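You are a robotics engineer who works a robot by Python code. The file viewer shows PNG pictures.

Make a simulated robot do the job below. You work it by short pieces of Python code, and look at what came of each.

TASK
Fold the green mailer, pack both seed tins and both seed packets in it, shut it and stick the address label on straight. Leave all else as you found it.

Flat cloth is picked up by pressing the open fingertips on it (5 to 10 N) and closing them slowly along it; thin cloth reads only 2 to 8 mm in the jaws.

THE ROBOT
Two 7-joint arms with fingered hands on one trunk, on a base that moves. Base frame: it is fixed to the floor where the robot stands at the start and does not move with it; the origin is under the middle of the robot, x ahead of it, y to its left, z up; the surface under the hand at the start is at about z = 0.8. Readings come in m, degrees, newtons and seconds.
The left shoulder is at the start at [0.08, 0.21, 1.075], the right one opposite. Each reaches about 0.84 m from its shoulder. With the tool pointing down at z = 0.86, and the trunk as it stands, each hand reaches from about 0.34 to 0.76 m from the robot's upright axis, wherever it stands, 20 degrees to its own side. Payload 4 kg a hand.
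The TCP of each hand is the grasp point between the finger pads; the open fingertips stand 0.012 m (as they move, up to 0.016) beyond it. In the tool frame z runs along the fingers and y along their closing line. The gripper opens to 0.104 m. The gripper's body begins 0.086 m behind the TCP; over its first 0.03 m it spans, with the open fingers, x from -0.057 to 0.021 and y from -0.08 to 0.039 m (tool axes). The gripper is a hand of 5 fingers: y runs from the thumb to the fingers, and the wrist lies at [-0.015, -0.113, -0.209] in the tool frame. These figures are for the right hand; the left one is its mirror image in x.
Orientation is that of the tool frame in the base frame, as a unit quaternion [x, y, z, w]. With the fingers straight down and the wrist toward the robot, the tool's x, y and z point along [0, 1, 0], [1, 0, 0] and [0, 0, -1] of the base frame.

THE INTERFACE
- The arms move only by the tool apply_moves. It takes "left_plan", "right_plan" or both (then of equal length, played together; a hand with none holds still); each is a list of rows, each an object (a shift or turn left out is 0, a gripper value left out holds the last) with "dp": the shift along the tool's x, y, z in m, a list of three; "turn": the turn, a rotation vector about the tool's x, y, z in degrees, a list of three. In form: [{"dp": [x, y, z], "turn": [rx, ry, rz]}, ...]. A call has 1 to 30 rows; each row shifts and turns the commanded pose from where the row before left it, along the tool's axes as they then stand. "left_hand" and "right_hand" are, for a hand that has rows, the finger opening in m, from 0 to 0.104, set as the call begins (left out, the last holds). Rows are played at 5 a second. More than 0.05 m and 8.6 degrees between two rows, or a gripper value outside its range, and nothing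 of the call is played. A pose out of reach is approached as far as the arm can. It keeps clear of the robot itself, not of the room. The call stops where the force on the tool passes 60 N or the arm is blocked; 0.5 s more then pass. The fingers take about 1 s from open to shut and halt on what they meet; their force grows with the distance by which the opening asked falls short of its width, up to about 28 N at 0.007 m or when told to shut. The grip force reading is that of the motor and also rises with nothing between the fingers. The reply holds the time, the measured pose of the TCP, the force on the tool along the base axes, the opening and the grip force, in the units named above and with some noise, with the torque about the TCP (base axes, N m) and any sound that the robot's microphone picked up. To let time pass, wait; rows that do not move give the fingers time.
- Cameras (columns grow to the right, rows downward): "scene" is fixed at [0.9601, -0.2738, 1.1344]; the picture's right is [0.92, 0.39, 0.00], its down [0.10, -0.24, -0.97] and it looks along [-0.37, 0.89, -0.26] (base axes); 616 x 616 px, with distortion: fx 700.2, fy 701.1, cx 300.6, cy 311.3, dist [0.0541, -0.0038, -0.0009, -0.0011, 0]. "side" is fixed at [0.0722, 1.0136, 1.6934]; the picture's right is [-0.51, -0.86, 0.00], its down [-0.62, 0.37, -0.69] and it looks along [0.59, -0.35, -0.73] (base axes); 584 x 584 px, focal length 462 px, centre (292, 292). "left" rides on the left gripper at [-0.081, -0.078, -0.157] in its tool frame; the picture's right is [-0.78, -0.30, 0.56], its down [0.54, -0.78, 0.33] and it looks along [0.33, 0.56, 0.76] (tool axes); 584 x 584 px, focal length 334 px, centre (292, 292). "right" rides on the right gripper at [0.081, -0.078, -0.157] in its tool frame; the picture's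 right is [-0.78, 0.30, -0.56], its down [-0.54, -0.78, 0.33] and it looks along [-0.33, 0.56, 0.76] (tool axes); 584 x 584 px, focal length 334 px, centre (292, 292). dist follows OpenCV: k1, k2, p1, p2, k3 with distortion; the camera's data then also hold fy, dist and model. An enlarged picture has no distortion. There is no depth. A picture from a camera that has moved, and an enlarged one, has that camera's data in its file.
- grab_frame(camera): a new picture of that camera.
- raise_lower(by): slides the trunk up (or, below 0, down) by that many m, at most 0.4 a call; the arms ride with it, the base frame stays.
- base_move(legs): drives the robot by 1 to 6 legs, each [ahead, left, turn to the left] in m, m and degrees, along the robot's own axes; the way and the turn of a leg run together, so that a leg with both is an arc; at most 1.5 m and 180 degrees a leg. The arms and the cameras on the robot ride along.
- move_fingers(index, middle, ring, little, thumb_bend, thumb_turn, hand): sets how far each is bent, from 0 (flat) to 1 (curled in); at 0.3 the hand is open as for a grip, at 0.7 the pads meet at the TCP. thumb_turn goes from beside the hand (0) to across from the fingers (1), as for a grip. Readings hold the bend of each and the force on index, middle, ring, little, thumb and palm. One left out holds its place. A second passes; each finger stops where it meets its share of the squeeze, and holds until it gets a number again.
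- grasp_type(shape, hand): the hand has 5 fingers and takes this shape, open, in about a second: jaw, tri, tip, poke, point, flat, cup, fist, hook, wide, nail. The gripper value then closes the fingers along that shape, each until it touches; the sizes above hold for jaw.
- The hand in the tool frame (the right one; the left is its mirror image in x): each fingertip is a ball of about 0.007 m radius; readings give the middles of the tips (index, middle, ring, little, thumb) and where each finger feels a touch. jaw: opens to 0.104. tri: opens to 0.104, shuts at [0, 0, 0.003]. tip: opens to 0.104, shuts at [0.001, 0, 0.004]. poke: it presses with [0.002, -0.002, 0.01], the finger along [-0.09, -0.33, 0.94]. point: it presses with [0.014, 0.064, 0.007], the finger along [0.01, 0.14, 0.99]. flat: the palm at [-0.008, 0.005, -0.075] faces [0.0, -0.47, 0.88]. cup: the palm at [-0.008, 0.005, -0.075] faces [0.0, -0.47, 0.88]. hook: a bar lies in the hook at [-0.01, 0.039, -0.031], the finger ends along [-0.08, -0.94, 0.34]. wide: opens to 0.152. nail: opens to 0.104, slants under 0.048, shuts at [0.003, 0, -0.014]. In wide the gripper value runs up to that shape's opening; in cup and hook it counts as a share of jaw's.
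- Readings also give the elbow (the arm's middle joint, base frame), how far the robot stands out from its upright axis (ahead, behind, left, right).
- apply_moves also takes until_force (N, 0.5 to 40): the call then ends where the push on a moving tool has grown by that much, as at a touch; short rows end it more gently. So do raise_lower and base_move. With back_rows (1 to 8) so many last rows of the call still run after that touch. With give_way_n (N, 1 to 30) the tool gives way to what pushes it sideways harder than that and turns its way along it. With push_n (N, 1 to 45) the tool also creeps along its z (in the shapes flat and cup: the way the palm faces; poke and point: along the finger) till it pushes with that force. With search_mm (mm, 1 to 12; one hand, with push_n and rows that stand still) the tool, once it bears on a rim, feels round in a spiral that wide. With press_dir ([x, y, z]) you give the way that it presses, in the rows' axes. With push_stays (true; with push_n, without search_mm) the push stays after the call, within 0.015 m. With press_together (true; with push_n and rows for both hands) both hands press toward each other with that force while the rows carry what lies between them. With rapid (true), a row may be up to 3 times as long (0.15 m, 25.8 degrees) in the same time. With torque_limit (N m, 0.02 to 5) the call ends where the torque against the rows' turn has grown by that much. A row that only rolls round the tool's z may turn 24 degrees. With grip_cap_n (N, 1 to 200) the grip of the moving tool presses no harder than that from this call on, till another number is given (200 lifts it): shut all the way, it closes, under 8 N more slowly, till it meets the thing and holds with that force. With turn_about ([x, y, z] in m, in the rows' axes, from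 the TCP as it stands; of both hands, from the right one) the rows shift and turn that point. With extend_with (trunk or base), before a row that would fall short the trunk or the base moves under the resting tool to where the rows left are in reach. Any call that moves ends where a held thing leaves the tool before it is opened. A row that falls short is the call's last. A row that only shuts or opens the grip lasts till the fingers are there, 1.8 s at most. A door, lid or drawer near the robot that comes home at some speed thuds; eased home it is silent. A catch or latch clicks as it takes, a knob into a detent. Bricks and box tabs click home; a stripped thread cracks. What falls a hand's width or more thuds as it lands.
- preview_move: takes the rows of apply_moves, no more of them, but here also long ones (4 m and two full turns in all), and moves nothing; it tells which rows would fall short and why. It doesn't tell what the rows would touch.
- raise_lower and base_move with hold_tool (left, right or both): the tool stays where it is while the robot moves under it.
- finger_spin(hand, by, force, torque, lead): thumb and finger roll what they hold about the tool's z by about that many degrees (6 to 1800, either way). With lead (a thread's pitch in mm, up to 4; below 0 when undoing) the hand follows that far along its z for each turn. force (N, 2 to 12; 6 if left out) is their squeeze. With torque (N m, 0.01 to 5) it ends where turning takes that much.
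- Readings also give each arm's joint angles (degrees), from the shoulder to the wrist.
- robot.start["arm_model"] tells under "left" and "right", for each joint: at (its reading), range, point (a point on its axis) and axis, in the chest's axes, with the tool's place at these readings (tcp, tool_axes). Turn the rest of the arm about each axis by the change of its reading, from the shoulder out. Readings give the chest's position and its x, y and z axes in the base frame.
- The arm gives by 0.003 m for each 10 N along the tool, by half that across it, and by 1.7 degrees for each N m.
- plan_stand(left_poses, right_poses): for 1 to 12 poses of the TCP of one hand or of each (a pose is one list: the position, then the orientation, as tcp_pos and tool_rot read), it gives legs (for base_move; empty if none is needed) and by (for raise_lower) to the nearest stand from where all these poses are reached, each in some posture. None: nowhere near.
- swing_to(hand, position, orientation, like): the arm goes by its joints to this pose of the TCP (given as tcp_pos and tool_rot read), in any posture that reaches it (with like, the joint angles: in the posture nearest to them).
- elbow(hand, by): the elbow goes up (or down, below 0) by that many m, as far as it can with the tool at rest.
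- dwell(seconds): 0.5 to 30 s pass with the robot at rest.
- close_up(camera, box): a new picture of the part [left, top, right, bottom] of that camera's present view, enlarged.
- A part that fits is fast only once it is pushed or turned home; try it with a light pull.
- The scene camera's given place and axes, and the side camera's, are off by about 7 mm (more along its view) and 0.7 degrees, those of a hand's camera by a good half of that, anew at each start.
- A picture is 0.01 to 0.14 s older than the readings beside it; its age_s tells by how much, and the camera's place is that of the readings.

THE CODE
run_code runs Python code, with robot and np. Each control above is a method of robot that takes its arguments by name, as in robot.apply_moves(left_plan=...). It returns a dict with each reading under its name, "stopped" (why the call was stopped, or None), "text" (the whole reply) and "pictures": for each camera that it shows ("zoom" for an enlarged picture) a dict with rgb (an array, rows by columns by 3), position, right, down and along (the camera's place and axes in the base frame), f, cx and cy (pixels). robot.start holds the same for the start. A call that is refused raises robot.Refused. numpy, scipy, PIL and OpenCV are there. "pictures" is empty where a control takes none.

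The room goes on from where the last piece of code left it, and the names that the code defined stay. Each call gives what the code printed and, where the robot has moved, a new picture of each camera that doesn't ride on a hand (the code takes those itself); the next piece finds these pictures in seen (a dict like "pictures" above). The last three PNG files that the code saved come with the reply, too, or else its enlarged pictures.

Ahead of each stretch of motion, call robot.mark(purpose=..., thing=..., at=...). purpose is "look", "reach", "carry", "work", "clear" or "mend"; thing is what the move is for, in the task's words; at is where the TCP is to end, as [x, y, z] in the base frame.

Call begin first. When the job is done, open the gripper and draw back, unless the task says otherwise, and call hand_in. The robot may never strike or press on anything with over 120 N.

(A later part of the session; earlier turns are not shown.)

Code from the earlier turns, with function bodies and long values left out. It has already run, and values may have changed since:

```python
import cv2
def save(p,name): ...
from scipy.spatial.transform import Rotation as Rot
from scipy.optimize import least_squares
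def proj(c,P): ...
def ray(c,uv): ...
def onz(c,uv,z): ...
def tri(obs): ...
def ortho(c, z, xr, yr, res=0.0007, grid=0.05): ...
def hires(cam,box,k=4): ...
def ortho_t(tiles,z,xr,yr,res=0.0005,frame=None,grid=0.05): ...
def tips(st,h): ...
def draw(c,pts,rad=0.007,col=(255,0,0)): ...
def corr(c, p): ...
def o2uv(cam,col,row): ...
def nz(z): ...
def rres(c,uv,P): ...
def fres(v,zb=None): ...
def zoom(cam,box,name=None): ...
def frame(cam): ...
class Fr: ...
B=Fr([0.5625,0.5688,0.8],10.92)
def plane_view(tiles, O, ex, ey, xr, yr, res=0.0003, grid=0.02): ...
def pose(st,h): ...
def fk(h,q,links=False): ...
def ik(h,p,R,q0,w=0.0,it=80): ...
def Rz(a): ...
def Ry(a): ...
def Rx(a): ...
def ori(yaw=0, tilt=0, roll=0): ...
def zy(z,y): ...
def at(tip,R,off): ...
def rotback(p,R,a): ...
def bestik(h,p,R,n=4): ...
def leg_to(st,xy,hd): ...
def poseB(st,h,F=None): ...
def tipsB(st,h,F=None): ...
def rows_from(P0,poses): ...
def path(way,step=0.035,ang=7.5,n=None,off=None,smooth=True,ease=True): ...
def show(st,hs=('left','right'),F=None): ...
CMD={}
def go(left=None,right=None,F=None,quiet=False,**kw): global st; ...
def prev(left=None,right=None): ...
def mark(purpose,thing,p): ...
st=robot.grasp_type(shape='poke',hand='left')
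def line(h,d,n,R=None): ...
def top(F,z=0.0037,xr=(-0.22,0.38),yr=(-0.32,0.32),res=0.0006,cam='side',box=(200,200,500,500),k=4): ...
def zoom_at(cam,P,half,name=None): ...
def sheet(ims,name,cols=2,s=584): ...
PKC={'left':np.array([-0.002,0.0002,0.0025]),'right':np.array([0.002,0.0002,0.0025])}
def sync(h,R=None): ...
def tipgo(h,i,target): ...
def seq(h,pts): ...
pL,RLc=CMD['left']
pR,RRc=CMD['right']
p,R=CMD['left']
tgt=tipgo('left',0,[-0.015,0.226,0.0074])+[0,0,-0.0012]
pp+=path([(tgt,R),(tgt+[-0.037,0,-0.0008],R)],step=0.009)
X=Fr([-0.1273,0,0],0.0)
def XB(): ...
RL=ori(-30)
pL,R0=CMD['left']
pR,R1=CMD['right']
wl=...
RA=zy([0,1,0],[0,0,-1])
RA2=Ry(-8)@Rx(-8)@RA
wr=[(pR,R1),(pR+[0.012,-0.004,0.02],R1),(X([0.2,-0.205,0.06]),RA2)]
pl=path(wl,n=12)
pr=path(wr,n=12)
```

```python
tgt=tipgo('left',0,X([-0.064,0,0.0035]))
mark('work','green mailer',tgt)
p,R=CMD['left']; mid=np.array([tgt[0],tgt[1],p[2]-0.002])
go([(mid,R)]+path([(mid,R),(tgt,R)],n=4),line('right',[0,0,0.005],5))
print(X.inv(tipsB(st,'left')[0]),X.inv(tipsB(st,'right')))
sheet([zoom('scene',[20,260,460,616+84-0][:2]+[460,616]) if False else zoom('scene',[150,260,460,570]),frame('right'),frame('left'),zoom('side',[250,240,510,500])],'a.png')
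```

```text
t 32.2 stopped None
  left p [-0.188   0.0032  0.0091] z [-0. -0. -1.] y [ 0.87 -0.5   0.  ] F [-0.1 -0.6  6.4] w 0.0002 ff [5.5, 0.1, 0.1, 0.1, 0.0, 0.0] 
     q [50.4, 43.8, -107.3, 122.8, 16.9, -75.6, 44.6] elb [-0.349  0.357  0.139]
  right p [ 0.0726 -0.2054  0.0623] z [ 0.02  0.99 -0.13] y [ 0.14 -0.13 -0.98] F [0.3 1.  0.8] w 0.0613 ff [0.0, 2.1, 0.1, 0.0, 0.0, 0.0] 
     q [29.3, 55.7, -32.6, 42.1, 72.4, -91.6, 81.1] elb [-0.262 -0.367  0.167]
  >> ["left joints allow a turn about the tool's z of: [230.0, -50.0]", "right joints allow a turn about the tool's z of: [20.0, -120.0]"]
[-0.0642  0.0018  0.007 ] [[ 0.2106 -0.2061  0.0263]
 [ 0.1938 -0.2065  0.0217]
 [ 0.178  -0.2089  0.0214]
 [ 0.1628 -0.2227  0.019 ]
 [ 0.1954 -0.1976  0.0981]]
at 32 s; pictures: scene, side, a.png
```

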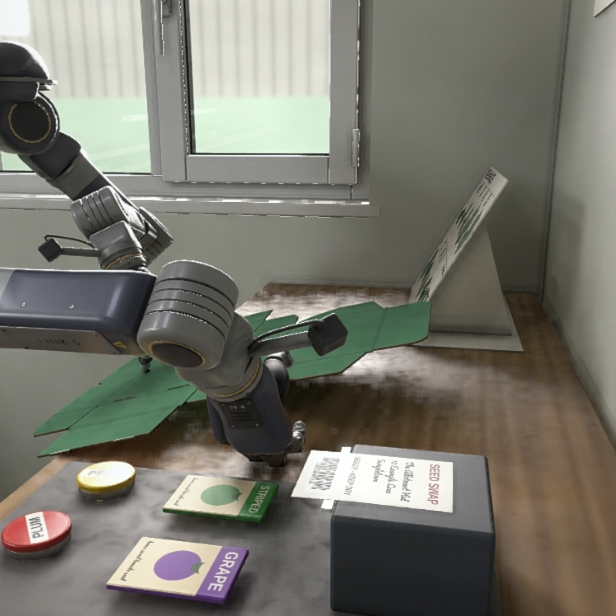

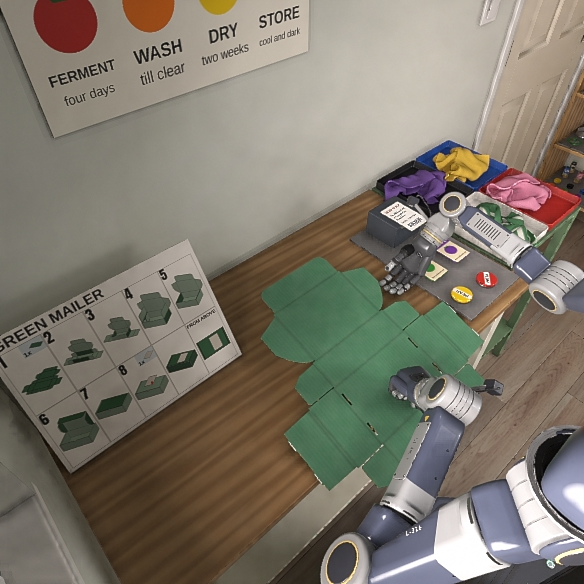

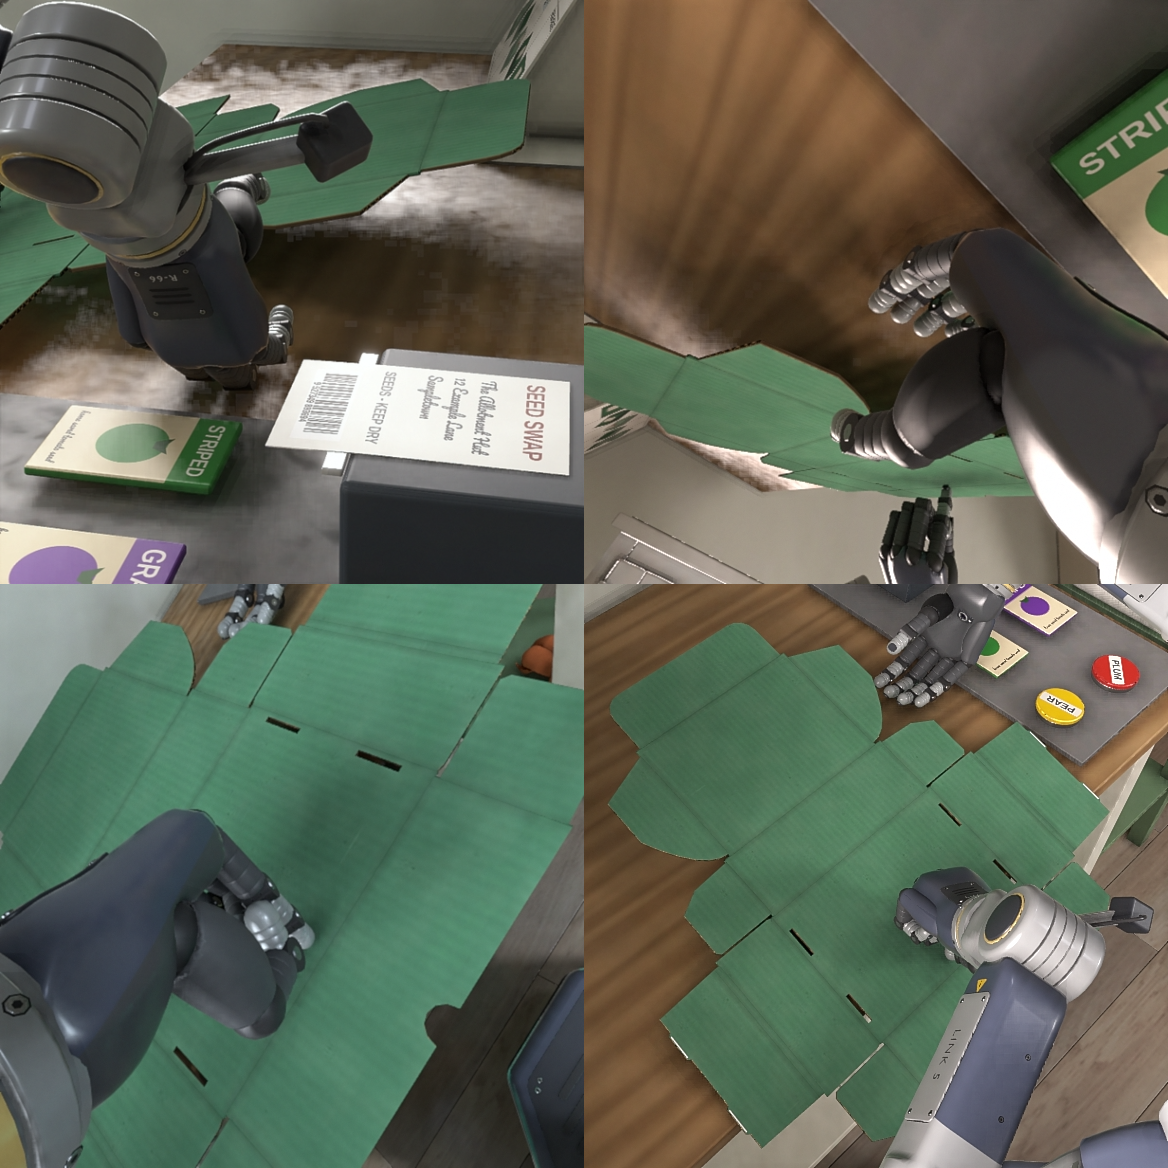

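```python
ZH=0.0019
def mm(a): return np.array([[x/1000,y/1000,ZH] for x,y in a])
PAN={}
def addp(n,par,hp,ax,poly): PAN[n]=(par,None if hp is None else np.array([hp[0]/1000,hp[1]/1000,ZH]),None if ax is None else np.array(ax,float),mm(poly))
addp('base',None,None,None,[(-74,-118),(74,-118),(74,118),(-74,118)])
addp('front','base',(-74,0),(0,1,0),[(-74,-115),(-145,-115),(-145,115),(-74,115)])
addp('back','base',(74,0),(0,-1,0),[(74,-115),(145,-115),(145,115),(74,115)])
addp('lid','back',(145,0),(0,-1,0),[(145,-107),(289.5,-107),(289.5,107),(145,107)])
addp('tuck','lid',(289.5,0),(0,-1,0),[(289.5,-102.5),(334,-102.5),(348,-97),(354.5,-82),(354.5,82),(348,97),(334,102.5),(289.5,102.5)])
for s,S in ((1,'L'),(-1,'R')):
    ax=(s,0,0)
    addp('dust'+S,'lid',(0,107*s),ax,[(148,107*s),(151,121*s),(165,139*s),(185,155*s),(208,169*s),(261,169*s),(282,107*s)])
    addp('earB'+S,'back',(0,115*s),ax,[(77.5,115*s),(77.5,181*s),(81,185*s),(126.5,185*s),(139.5,160*s),(142.5,115*s)])
    addp('earF'+S,'front',(0,115*s),ax,[(-77.5,115*s),(-77.5,181*s),(-81,185*s),(-126.5,185*s),(-139.5,160*s),(-142.5,115*s)])
    addp('out'+S,'base',(0,118*s),ax,[(-75,118*s),(-75,189.5*s),(75,189.5*s),(75,118*s)])
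    addp('str'+S,'out'+S,(0,189.5*s),ax,[(-71,189.5*s),(-71,196*s),(71,196*s),(71,189.5*s)])
    addp('in'+S,'str'+S,(0,196*s),ax,[(-71,196*s),(-68.5,265*s),(-53,265*s),(-51,268*s),(-26,268*s),(-24,265*s),(24,265*s),(26,268*s),(51,268*s),(53,265*s),(68.5,265*s),(71,196*s)])
def boxT(A):
    """A: angles by panel + u,v,yaw,tip -> transforms (R,t) into the table frame"""
    T={}; Rb=Rz(A.get('yaw',0)); tb=np.array([A.get('u',0),A.get('v',0),A.get('z',0)])
    if A.get('tip',0):
        Q=Ry(-A['tip']); E=np.array([-0.170,0,0]); tb=E+Q@(tb-E); Rb=Q@Rb
    for n,(par,hp,ax,poly) in PAN.items():
        if par is None: T[n]=(Rb,tb)
        else:
            Rp,tp=T[par]; Q=Rot.from_rotvec(ax*np.radians(A.get(n,0))).as_matrix(); T[n]=(Rp@Q,tp+Rp@(hp-Q@hp))
    return T
def bpt(A,n,uv,dz=0):
    R,t=boxT(A)[n]; return R@np.array([uv[0]/1000,uv[1]/1000,ZH+dz])+t
def overlay(c,A,names=None,col=(255,60,255)):
    im=np.ascontiguousarray(c['rgb']).astype(np.uint8).copy(); T=boxT(A)
    for n in names or PAN:
        R,t=T[n]; P=B(PAN[n][3]@R.T+t)
        if ((P-c['position'])@c['along']).min()<0.02: continue
        uv=proj(c,P); cv2.polylines(im,[np.round((uv-0.5)*16).astype(np.int32)],True,col,1,cv2.LINE_AA,4)
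    return im
def fitbox(A,keys,obs,pr=True):
    """obs: (camera, pixel, panel, flat point mm)"""
    sc=np.array([0.001 if k in('u','v','z') else 1 for k in keys])
    def f(x):
        A2=dict(A); A2.update(zip(keys,x*sc)); return np.concatenate([rres(c,uv,B(bpt(A2,n,q)))*1000 for c,uv,n,q in obs]+[(x-np.array([A.get(k,0) for k in keys])/sc)*0.01])
    s=least_squares(f,np.array([A.get(k,0) for k in keys])/sc); A2=dict(A); A2.update(zip(keys,[float(v) for v in s.x*sc]))
    if pr: print({k:round(A2[k],4 if k in('u','v','z') else 1) for k in keys},'res mm',s.fun[:2*len(obs)].round(1))
    return A2
A={'u':-0.1273,'v':0,'yaw':0,'tip':14}
cs=zoom('scene',[20,200,460,616+0]); cd=zoom('side',[250,240,510,500])
save(np.hstack([overlay(cd,A),cv2.resize(overlay(cs,A),(584,584))]),'a.png'); print(cs['rgb'].shape)
```

```text
(616, 616, 3)
at 32 s; pictures: a.png
```

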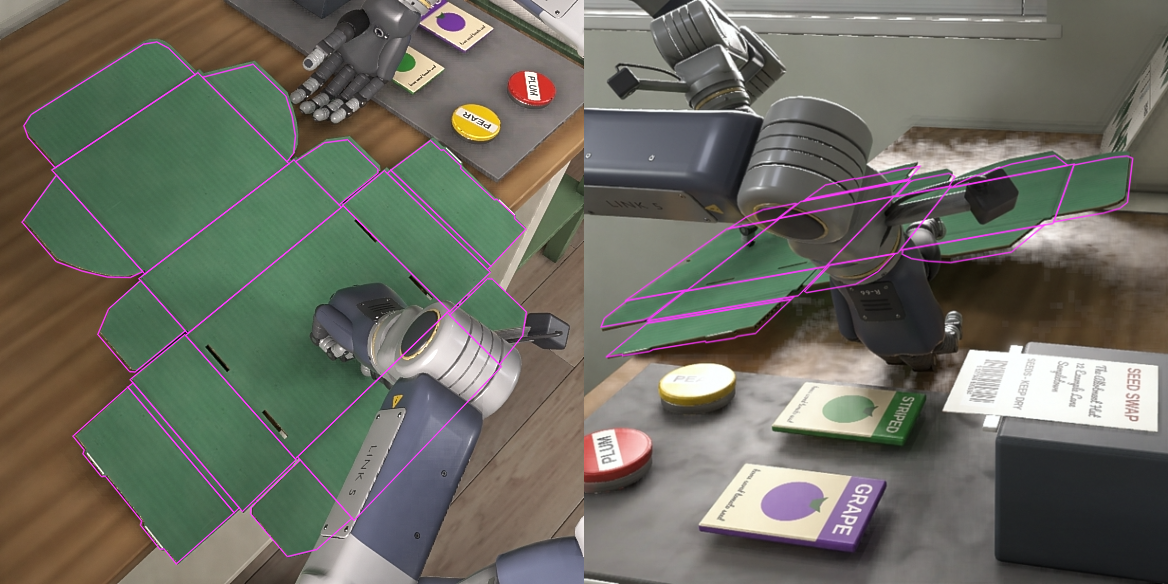

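```python
RING=np.array([-0.0269,0.0385,0.0004]); print(st['right_fingertips'])
def lidpose(A,ang_hand,gap=0.0,s=176,v=-103):
    """ring fingertip under the lid at flat coordinate s; hand turned by ang_hand about the crease"""
    R=Rz(A['yaw'])@Ry(-ang_hand)@Rx(-4)@RA
    P=bpt(A,'lid',(s,v),dz=-(0.0017+0.007+gap)); return (P-R@RING,R)
sync('right')
g0=lidpose(A,12,0.012); g1=lidpose(A,12,0.001)
p,R=CMD['right']
pr=path([(p,R),(g0[0]+[0,-0.05,-0.002],g0[1]),g0,g1],step=0.025)
print(np.array([q for q,_ in pr]))
if prev(right=pr):
    mark('reach','green mailer',g1[0]); go(right=pr); print(X.inv(tipsB(st,'right')))
cs=zoom('scene',[20,200,460,616+0]); cd=zoom('side',[250,240,510,500])
sheet([overlay(cd,A),overlay(cs,A),frame('right'),frame('left')],'a.png')
```

```text
[[0.0056, 0.0369, 0.0043], [-0.0117, 0.0392, 0.0041], [-0.0273, 0.0376, 0.0014], [-0.0426, 0.0398, -0.0123], [0.0004, -0.0368, 0.0029]]
[[ 0.0698 -0.1921  0.0669]
 [ 0.0662 -0.1697  0.0731]
 [ 0.0651 -0.1466  0.0761]
 [ 0.0651 -0.1169  0.0767]
 [ 0.0651 -0.1007  0.0779]
 [ 0.0624 -0.1007  0.0885]]
every row is in reach
t 33.9 stopped None
  right p [ 0.0618 -0.101   0.089 ] z [ 0.02  1.   -0.06] y [ 0.2  -0.07 -0.98] F [-0.2 -0.4  0.1] w 0.0599 ff [0.0, 0.1, 0.0, 0.0, 0.0, 0.0] 
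     q [23.4, 48.7, -33.2, 57.5, 72.9, -85.0, 92.1] elb [-0.271 -0.336  0.141]
  >> ["right joints allow a turn about the tool's z of: [40.0, -130.0]"]
[[ 0.2021 -0.0992  0.0538]
 [ 0.1852 -0.0996  0.0511]
 [ 0.1699 -0.102   0.0466]
 [ 0.1551 -0.1157  0.0423]
 [ 0.1821 -0.0957  0.1249]]
at 34 s; pictures: scene, side, a.png
```

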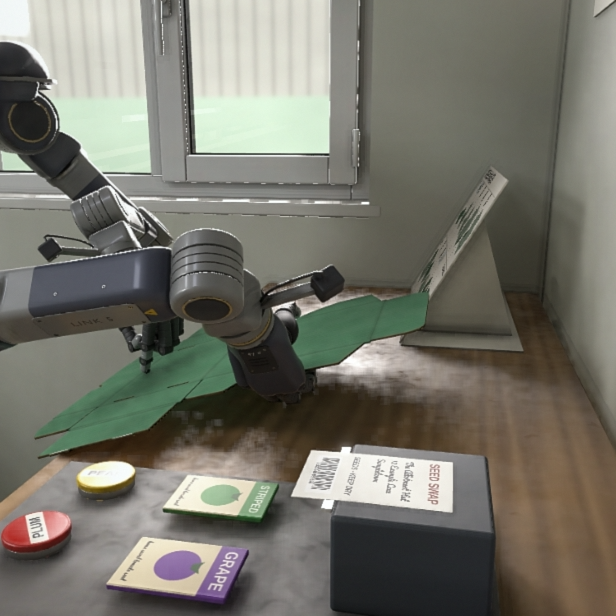

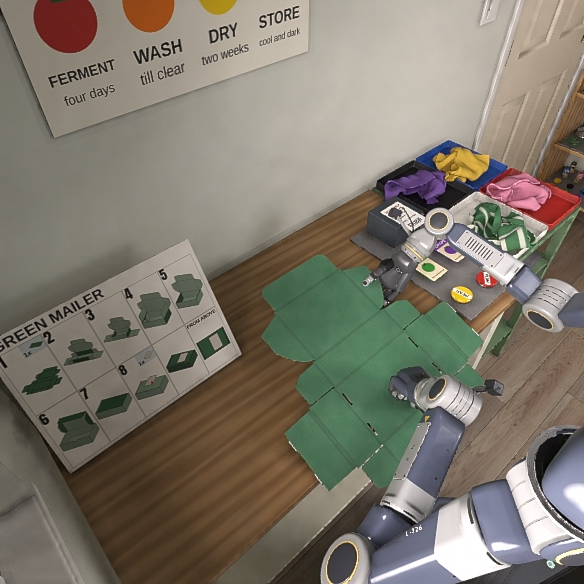

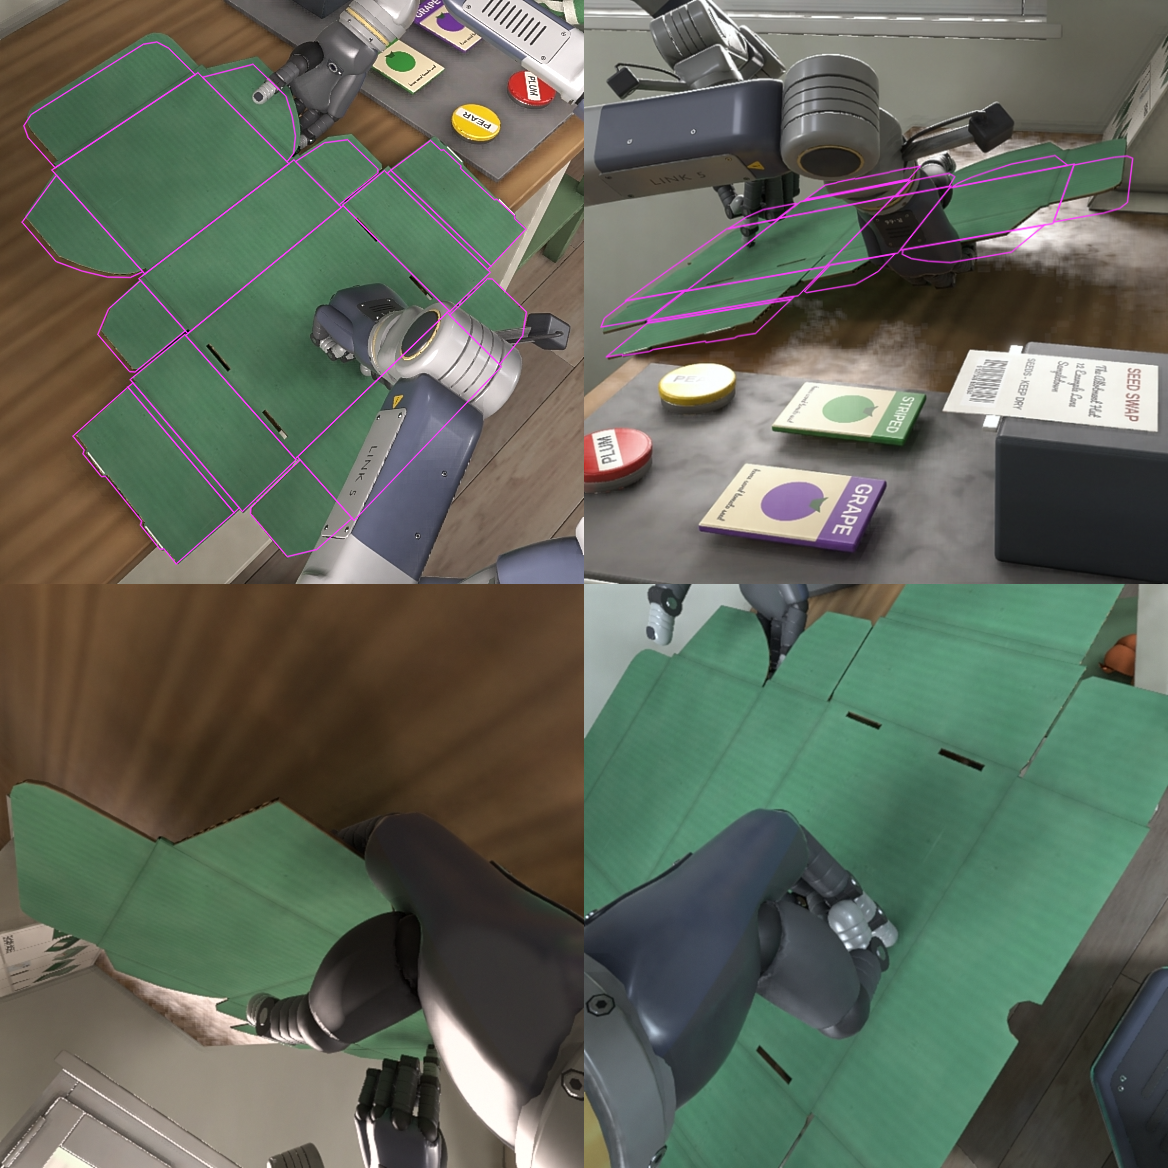

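```python
RING=np.array([-0.0269,0.021,0.0004])
def lidpose(A,ang_hand,gap=0.0,s=176,v=-103):
    R=Rz(A['yaw'])@Ry(-ang_hand)@Rx(2)@RA
    P=bpt(A,'lid',(s,v),dz=-(0.0017+0.007+gap)); return (P-R@RING,R)
A.update(tip=0,back=29)
RH=ori(-20,22)
def LP(h,P,R): return (at(X(P),R,PKC[h]),R)
p,R=CMD['left']
wl=[(p,R),LP('left',[-0.056,0,0.028],R),LP('left',[-0.005,-0.01,0.042],RH),LP('left',[0.008,-0.01,0.029],RH)]
pl=path(wl,step=0.02,off=PKC['left']); pr=path([CMD['right'],lidpose(A,22)],n=len(pl))
print(pr[-1][0],len(pl))
if prev(pl,pr):
    mark('reach','green mailer',pl[-1][0]); go(pl,pr,right_hand=0.025)
    print(X.inv(tipsB(st,'left')[0]),X.inv(tipsB(st,'right')))
    tgt=tipgo('left',0,X([0.008,-0.01,0.006]))
    mark('work','green mailer',tgt)
    go(line('left',tgt-CMD['left'][0],6),until_force=11); show(st,['right'])
    print(X.inv(tipsB(st,'left')[0]),X.inv(tipsB(st,'right')))
def look(A,name='a.png',sb=(20,140,460,580),db=(250,220,510,480)):
    global cs,cd,cr,cl
    cs=zoom('scene',sb); cd=zoom('side',db); cr=frame('right'); cl=frame('left')
    ims=[overlay(c,A) if A else c['rgb'] for c in (cd,cs,cr,cl)]
    W=np.zeros((616+584,584+616,3),np.uint8); W[:584,:584]=ims[0]; W[:616,584:]=ims[1]; W[616:,:584]=ims[2]; W[616:,584:1168]=ims[3]; save(W,name)
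look(A)
```

```text
[ 0.0572 -0.1041  0.0733] 7
every row is in reach
t 35.8 stopped None
  left p [-0.1203 -0.0087  0.0285] z [ 0.35 -0.12 -0.93] y [ 0.88 -0.31  0.37] F [-1.   0.1  1. ] w 0.0002 ff [0.1, 0.0, 0.0, 0.1, 0.0, 0.0] 
     q [55.5, 37.9, -115.4, 118.8, -14.3, -63.3, 59.8] elb [-0.376  0.349  0.12 ]
  right p [ 0.0573 -0.1032  0.0725] z [-0.01  1.    0.04] y [ 0.37  0.04 -0.93] F [ 0.3 -0.6 -0.7] w 0.0257 ff [0.4, 0.0, 0.1, 0.1, 0.0, 0.1] 
     q [24.8, 42.7, -30.4, 57.3, 76.4, -79.8, 76.8] elb [-0.296 -0.328  0.118]
  >> ["left joints allow a turn about the tool's z of: [220.0, -80.0]", "right joints allow a turn about the tool's z of: [50.0, -110.0]"]
[ 0.0081 -0.0107  0.0266] [[ 0.1984 -0.0969  0.0542]
 [ 0.1825 -0.0985  0.0489]
 [ 0.1668 -0.1009  0.0434]
 [ 0.1528 -0.1143  0.0356]
 [ 0.1761 -0.1016  0.0934]]
t 37.6 stopped stopped in row 6 (left hand): the force on the tool changed by as much as was asked; the commanded pose now lies on the row's line, as far along as the tool got
  left p [-0.1203 -0.0101  0.0187] z [ 0.36 -0.14 -0.92] y [ 0.87 -0.31  0.38] F [ 0.6 -0.4  7.2] w 0.0002 ff [6.4, 0.1, 0.1, 0.0, 0.0, 0.0] 
     q [57.6, 37.7, -118.2, 117.6, -16.7, -60.5, 61.7] elb [-0.382  0.352  0.12 ]
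  >> ["left joints allow a turn about the tool's z of: [340.0, -40.0]", "stopped in row 6 (left hand): the force on the tool changed by as much as was asked; the commanded pose now lies on the row's line, as far along as the tool got"]
t 37.6 stopped stopped in row 6 (left hand): the force on the tool changed by as much as was asked; the commanded pose now lies on the row's line, as far along as the tool got
  right p [ 0.0567 -0.1042  0.0728] z [-0.01  1.    0.04] y [ 0.37  0.04 -0.93] F [ 0.2  1.2 -0.9] w 0.0264 ff [0.9, 0.7, 0.2, 0.0, 0.0, 0.0] 
     q [24.8, 42.6, -30.4, 57.3, 76.3, -79.8, 76.8] elb [-0.296 -0.328  0.118]
  >> ["left joints allow a turn about the tool's z of: [340.0, -40.0]", "stopped in row 6 (left hand): the force on the tool changed by as much as was asked; the commanded pose now lies on the row's line, as far along as the tool got"]
[ 0.0081 -0.0121  0.0168] [[ 0.1965 -0.0995  0.0572]
 [ 0.1823 -0.0997  0.0511]
 [ 0.166  -0.1036  0.044 ]
 [ 0.1521 -0.1152  0.0359]
 [ 0.1765 -0.1019  0.0923]]
at 38 s; pictures: scene, side, a.png
```

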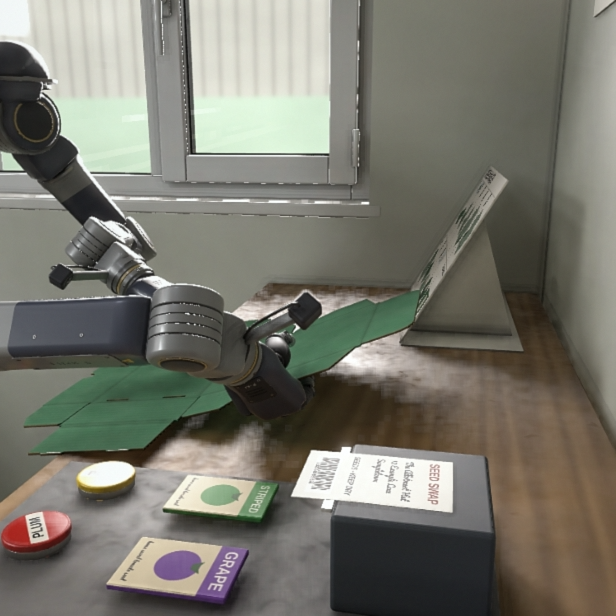

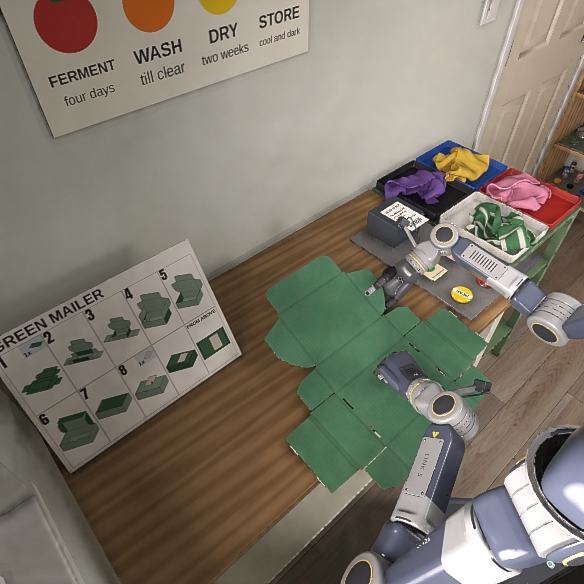

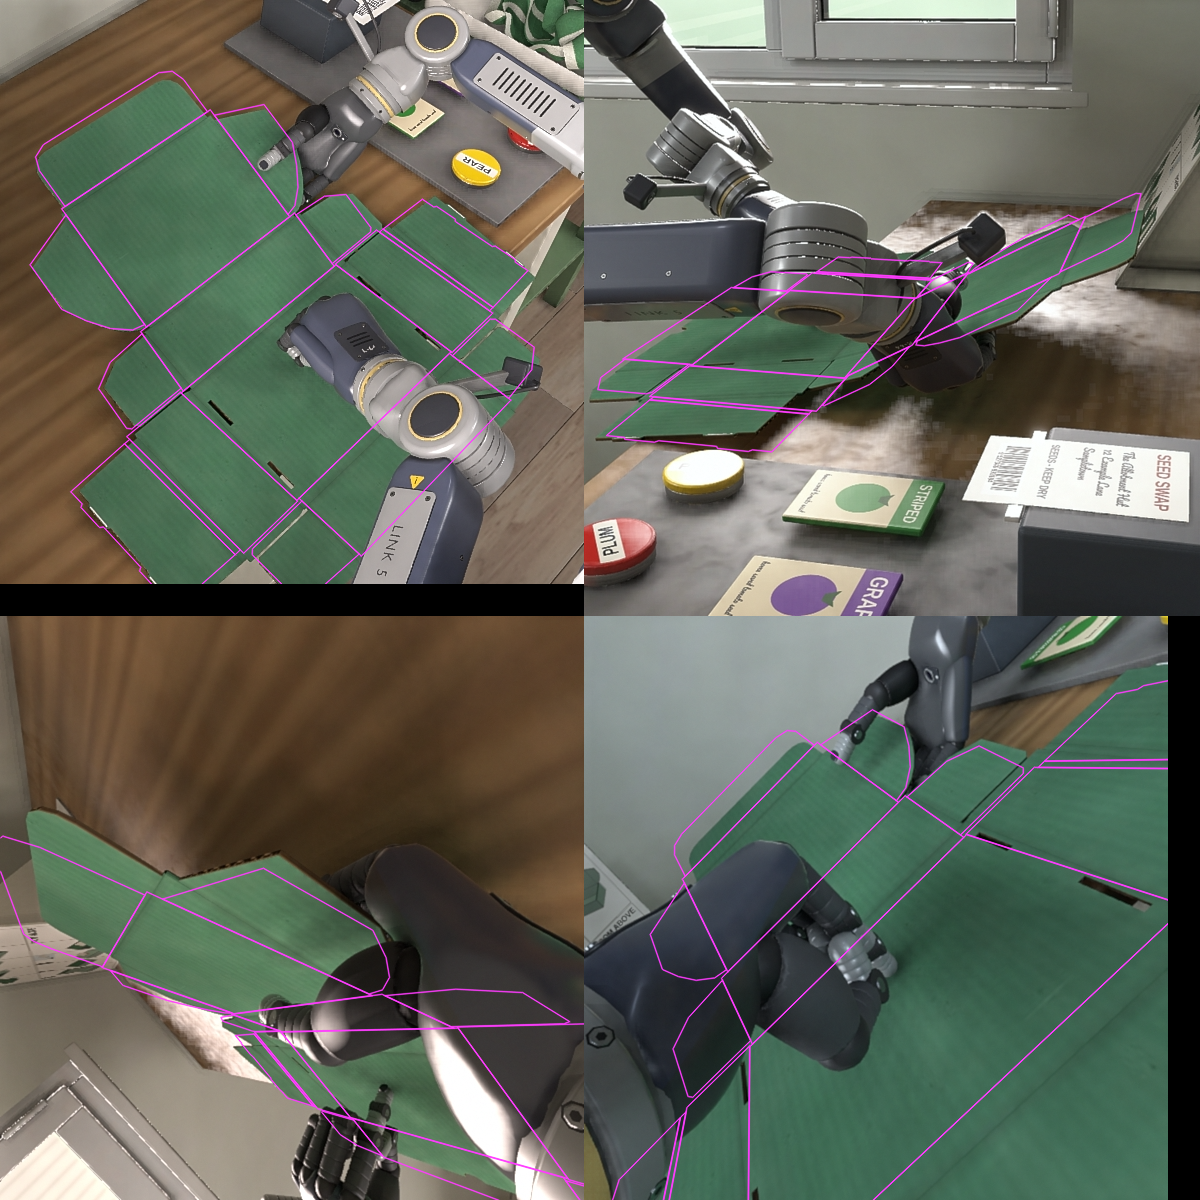

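```python
CMD['left']=(CMD['left'][0],RH)
mark('work','green mailer',CMD['left'][0]+[0,0,-0.007])
go(line('left',[0,0,-0.0105],5),until_force=16); show(st,['right'])
print(X.inv(tipsB(st,'left')[0]),X.inv(tipsB(st,'right')))
look(A)
```

```text
t 39.1 stopped None
  left p [-0.1208 -0.0088  0.0136] z [ 0.36 -0.13 -0.92] y [ 0.87 -0.31  0.38] F [ 0.8 -1.6 12. ] w 0.0002 ff [12.0, 0.1, 0.0, 0.0, 0.0, 0.1] 
     q [58.3, 37.7, -119.3, 116.6, -17.6, -59.3, 62.3] elb [-0.386  0.351  0.119]
  >> ["left joints allow a turn about the tool's z of: [340.0, -170.0]"]
t 39.1 stopped None
  right p [ 0.0561 -0.103   0.07  ] z [-0.01  1.    0.04] y [ 0.37  0.04 -0.93] F [-0.4 -0.2 -3.2] w 0.0238 ff [0.3, 1.1, 1.2, 0.3, 0.1, 0.0] 
     q [24.7, 42.6, -30.4, 57.1, 76.3, -79.7, 76.6] elb [-0.293 -0.327  0.12 ]
  >> ["left joints allow a turn about the tool's z of: [340.0, -170.0]"]
[ 0.0076 -0.0108  0.0117] [[ 0.1955 -0.097   0.0556]
 [ 0.1818 -0.0984  0.0483]
 [ 0.1653 -0.1018  0.0404]
 [ 0.1516 -0.1141  0.0331]
 [ 0.1759 -0.1007  0.0895]]
at 39 s; pictures: scene, side, a.png
```

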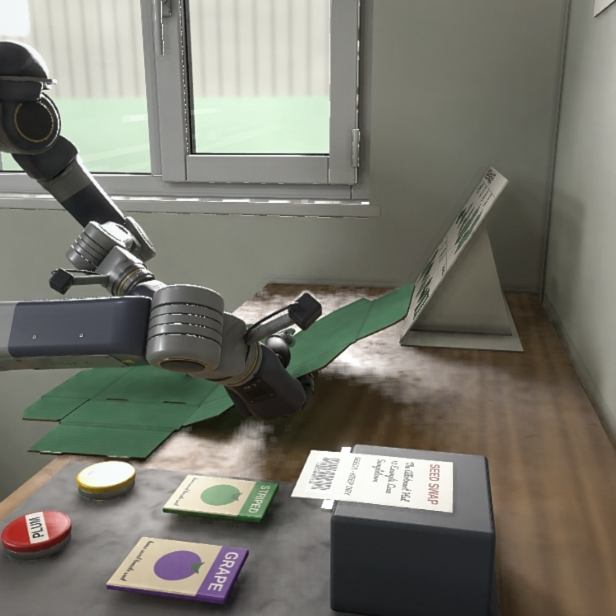

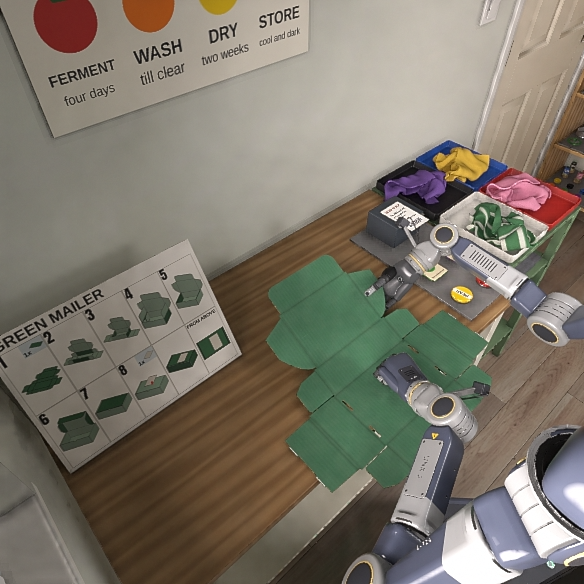

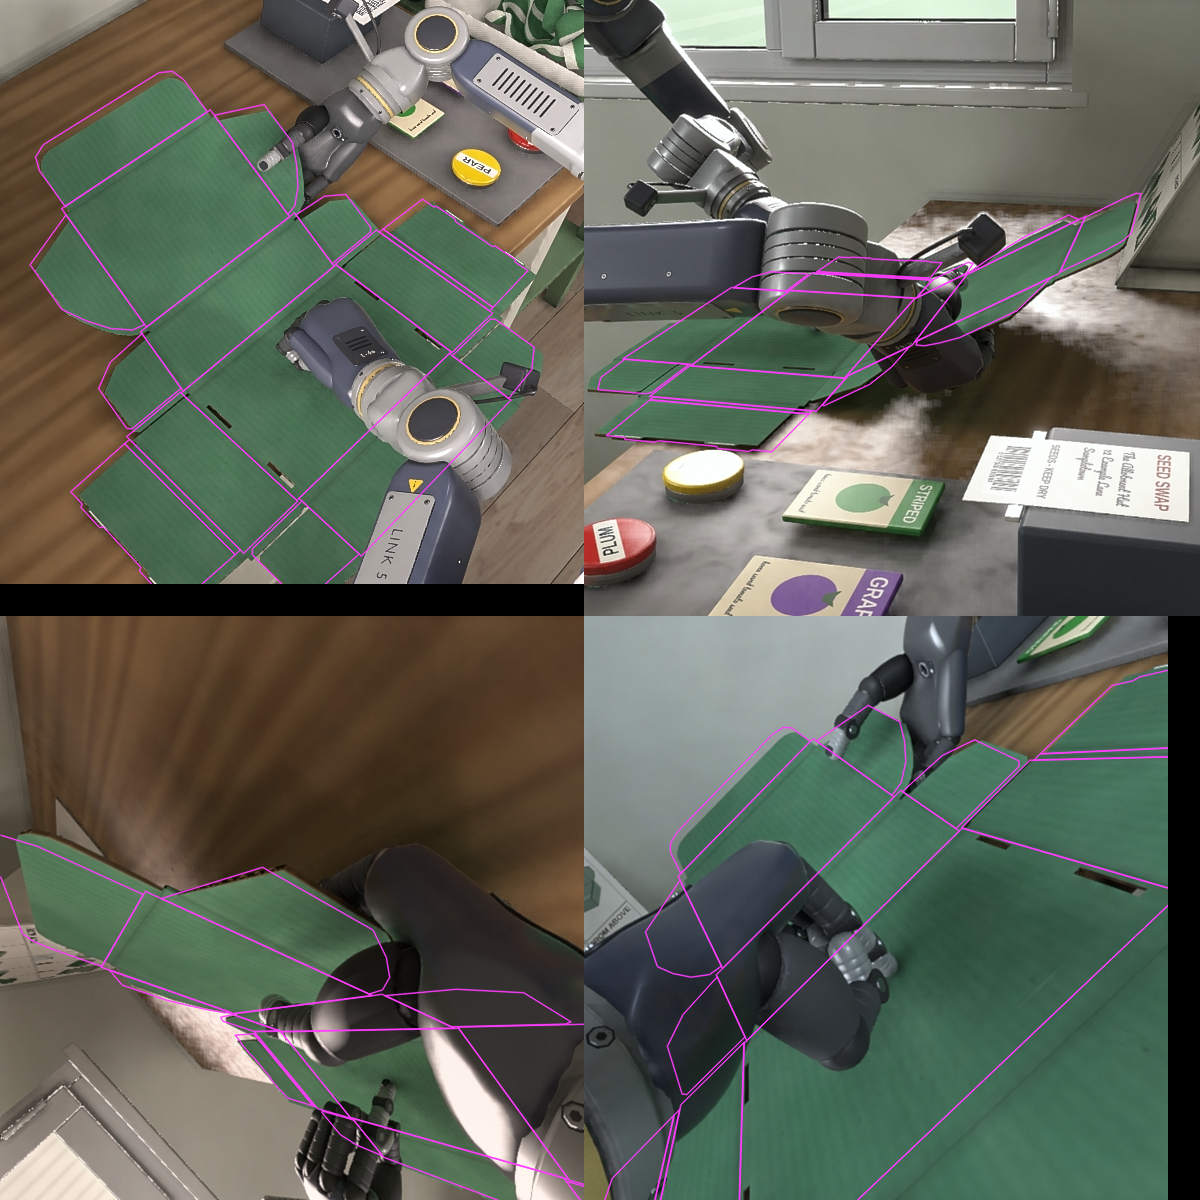

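```python
def greenness(c):
    if 'g' not in c:
        im=cv2.GaussianBlur(np.asarray(c['rgb']).astype(np.float32),(0,0),0.8); r,g,b=im[...,0],im[...,1],im[...,2]
        c['g']=np.clip(((g-r)/(g+r+12)-0.03)/0.15,0,1)*np.clip(((g-b)/(g+b+12)+0.0)/0.05,0,1)
    return c['g']
def edge_obs(c,A,rad,names=None):
    T=boxT(A); H,W=c['rgb'].shape[:2]; mask=np.zeros((H,W),np.uint8); polys={}
    for n in PAN:
        R,t=T[n]; P=B(PAN[n][3]@R.T+t)
        if ((P-c['position'])@c['along']).min()<0.02: continue
        polys[n]=proj(c,P); cv2.fillPoly(mask,[np.round(polys[n]*16-8).astype(np.int32)],1,8,4)
    g=greenness(c); out=[]
    from scipy.ndimage import map_coordinates
    for n,uv in polys.items():
        if names and n not in names: continue
        R,t=T[n]; cen=uv.mean(0); Q=PAN[n][3]
        side=np.sign((B.inv(c['position'])-(R@Q[0]+t))@R[:,2])
        for i in range(len(Q)):
            a,b=uv[i],uv[(i+1)%len(Q)]; L=np.linalg.norm(b-a)
            if L<8: continue
            nr=np.array([b[1]-a[1],a[0]-b[0]])/L
            if nr@((a+b)/2-cen)<0: nr=-nr
            for s in np.linspace(0.12,0.88,max(2,int(L/14))):
                q=Q[i]*(1-s)+Q[(i+1)%len(Q)]*s+[0,0,side*0.0015]; m=proj(c,B(R@q+t))
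                if not(rad+4<m[0]<W-rad-4 and rad+4<m[1]<H-rad-4): continue
                o=(m+nr*5).astype(int); o2=(m+nr*min(rad+3,10)).astype(int)
                if mask[o[1],o[0]] or mask[o2[1],o2[0]]: continue
                d=np.arange(-rad-3,rad+3.01,0.5); pr=map_coordinates(g,[(m[1]+nr[1]*d)-.5,(m[0]+nr[0]*d)-.5],order=1)
                k=np.where((pr[:-1]>=0.5)&(pr[1:]<0.5))[0]; k=[j for j in k if 6<=j<len(d)-7 and pr[j-6:j-1].mean()>0.7 and pr[j+2:j+7].mean()<0.3]
                if len(k)!=1: continue
                j=k[0]; out.append((c,m+nr*(d[j]+0.5*(pr[j]-.5)/(pr[j]-pr[j+1])),nr,n,q))
    return out
def autofit(A,keys,cams,rads=(16,10,6,4),names=None,pr=True):
    A=dict(A); sc=np.array([0.001 if k in('u','v','z') else 1 for k in keys]); x0=np.array([A.get(k,0) for k in keys])/sc
    for rad in rads:
        ob=[o for c in cams for o in edge_obs(c,A,rad,names)]
        grp={}
        for c,uv,nr,n,q in ob: grp.setdefault((id(c),n),[c,n,[],[],[]]); G=grp[(id(c),n)]; G[2].append(uv);G[3].append(nr);G[4].append(q)
        G=[(c,n,np.array(a),np.array(b),np.array(d)) for c,n,a,b,d in grp.values()]
        def f(x):
            A2=dict(A); A2.update(zip(keys,x*sc)); T=boxT(A2); r=[]
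            for c,n,uv,nr,q in G:
                P=B(q@T[n][0].T+T[n][1]); r.append(((proj(c,P)-uv)*nr).sum(1)*((P-c['position'])@c['along'])/c['f']*1000)
            return np.concatenate(r+[(x-x0)*0.03])
        s=least_squares(f,np.array([A.get(k,0) for k in keys])/sc,loss='cauchy',f_scale=max(0.8,rad/6))
        A.update(zip(keys,[float(v) for v in s.x*sc]))
    if pr:
        sd=np.sqrt(np.diag(np.linalg.pinv(s.jac.T@s.jac)))
        print('fit',' '.join('%s=%.*f(%.1f)'%(k,4 if k in('u','v','z') else 1,A[k],e) for k,e in zip(keys,sd)),'n',len(ob),'med',np.median(np.abs(s.fun[:len(ob)])).round(2))
    return A
def redraw(A,name='a.png',names=None):
    ims=[overlay(c,A,names) if A else c['rgb'] for c in (cd,cs,cr,cl)]
    W=np.zeros((616+584,584+616,3),np.uint8); W[:584,:584]=ims[0]; W[:616,584:]=ims[1]; W[616:,:584]=ims[2]; W[616:,584:1168]=ims[3]; save(W,name)
A=autofit(A,['u','v','yaw','tip','back','lid','dustR'],[cd,cs]); redraw(A)
```

```text
fit u=-0.1376(0.3) v=-0.0012(0.4) yaw=-0.4(0.1) tip=1.8(0.3) back=18.6(0.9) lid=7.6(0.8) dustR=2.2(0.7) n 163 med 0.67
at 39 s; pictures: a.png
```

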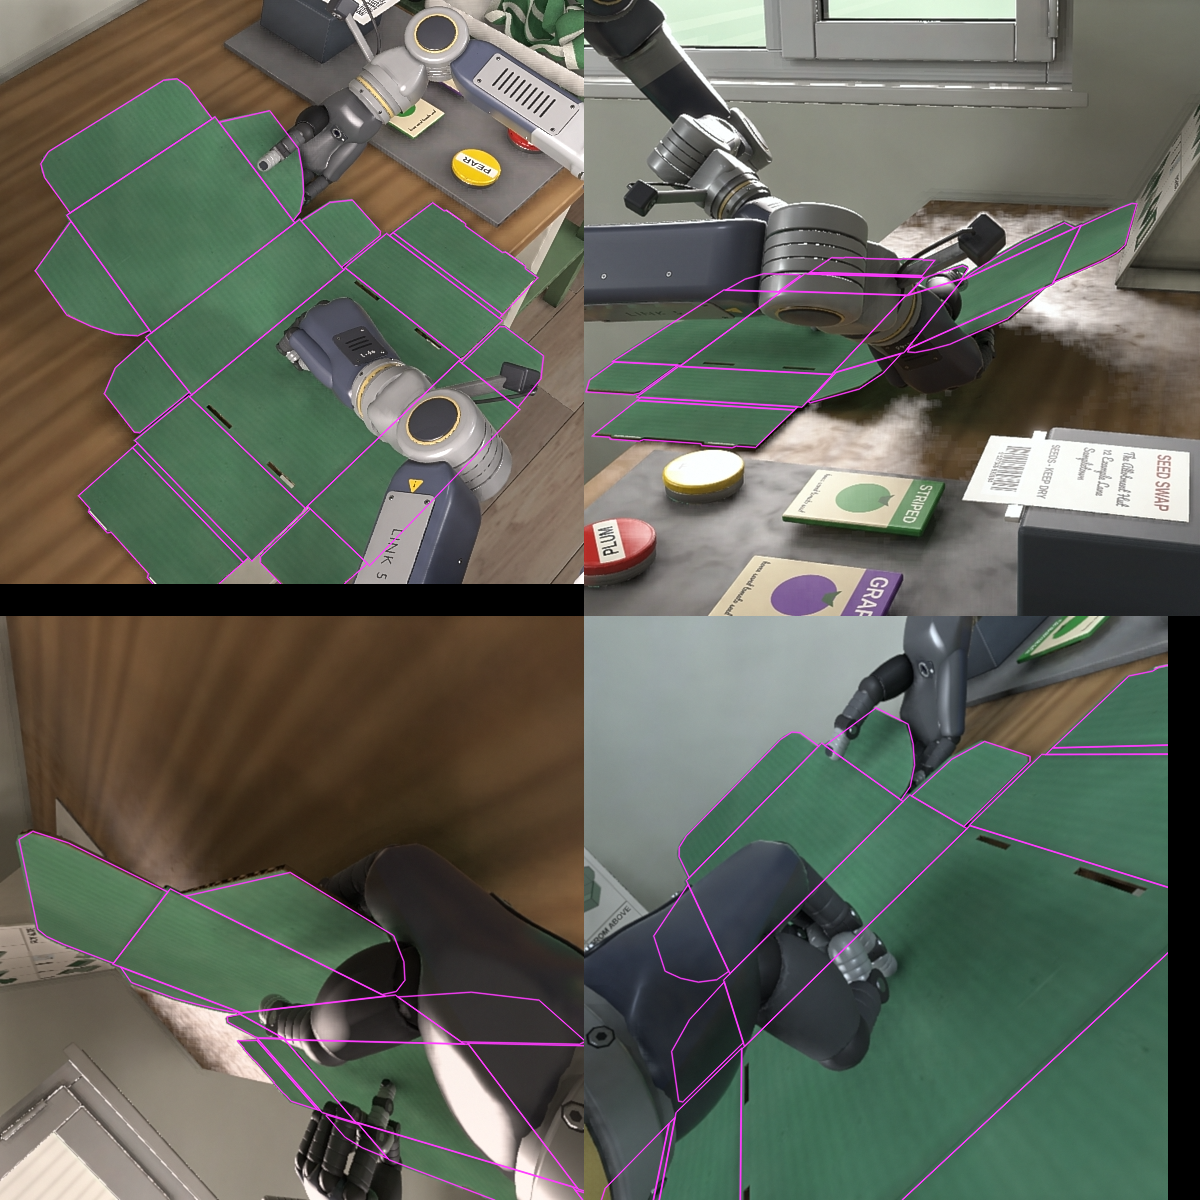

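```python
X=Fr([A['u'],A['v'],0],A['yaw'])
def backarc(a0,a1,da=7,lid=6,s=178,rel=-4):
    out=[]
    for a in np.linspace(a0,a1,int(np.ceil(abs(a1-a0)/da))+1)[1:]:
        A2=dict(A,tip=0,back=a,lid=lid); out.append(lidpose(A2,a+lid+rel,s=s))
    return out
pr=backarc(22,80,6.5)
print(CMD['right'][0],pr[0][0],pr[-1][0])
pl=line('left',[0,0,-0.0015],1); pl=pl*len(pr)
if prev(pl,pr):
    mark('work','green mailer',pr[-1][0]); go(pl,pr)
    print(X.inv(tipsB(st,'left')[0]),X.inv(tipsB(st,'right')))
    look(None); A.update(back=78,tip=0)
    A=autofit(A,['u','v','yaw','tip','back','lid','dustR'],[cd,cs],rads=(24,16,10,6,4)); redraw(A)
```

```text
[ 0.0572 -0.1041  0.0733] [ 0.0428 -0.1065  0.0789] [-0.058  -0.1058  0.1337]
every row is in reach
t 41.4 stopped None
  left p [-0.1223 -0.0101  0.012 ] z [ 0.36 -0.14 -0.92] y [ 0.87 -0.32  0.38] F [ 1.6 -3.  13.1] w 0.0002 ff [13.4, 0.0, 0.0, 0.0, 0.0, 0.1] 
     q [58.5, 37.7, -119.6, 116.5, -17.7, -58.9, 62.6] elb [-0.386  0.351  0.119]
  right p [-0.0579 -0.107   0.1334] z [-0.02  1.    0.01] y [ 0.99  0.02 -0.14] F [2.2 0.4 1. ] w 0.0253 ff [0.3, 1.0, 0.4, 0.0, 0.0, 0.0] 
     q [36.8, 7.8, -24.3, 94.9, 83.3, -67.8, 21.4] elb [-0.45  -0.259  0.051]
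  >> ["left joints allow a turn about the tool's z of: [340.0, -170.0]", "right joints allow a turn about the tool's z of: [160.0, -110.0]"]
[ 0.0158 -0.0113  0.0108] [[ 0.1008 -0.101   0.1358]
 [ 0.097  -0.1006  0.1191]
 [ 0.0948 -0.1048  0.1026]
 [ 0.0969 -0.1167  0.088 ]
 [ 0.0598 -0.1028  0.1366]]
fit u=-0.1407(0.3) v=0.0010(0.4) yaw=-1.6(0.1) tip=0.2(0.2) back=77.4(0.6) lid=5.5(0.7) dustR=0.6(0.7) n 173 med 0.61
at 41 s; pictures: scene, side, a.png
```

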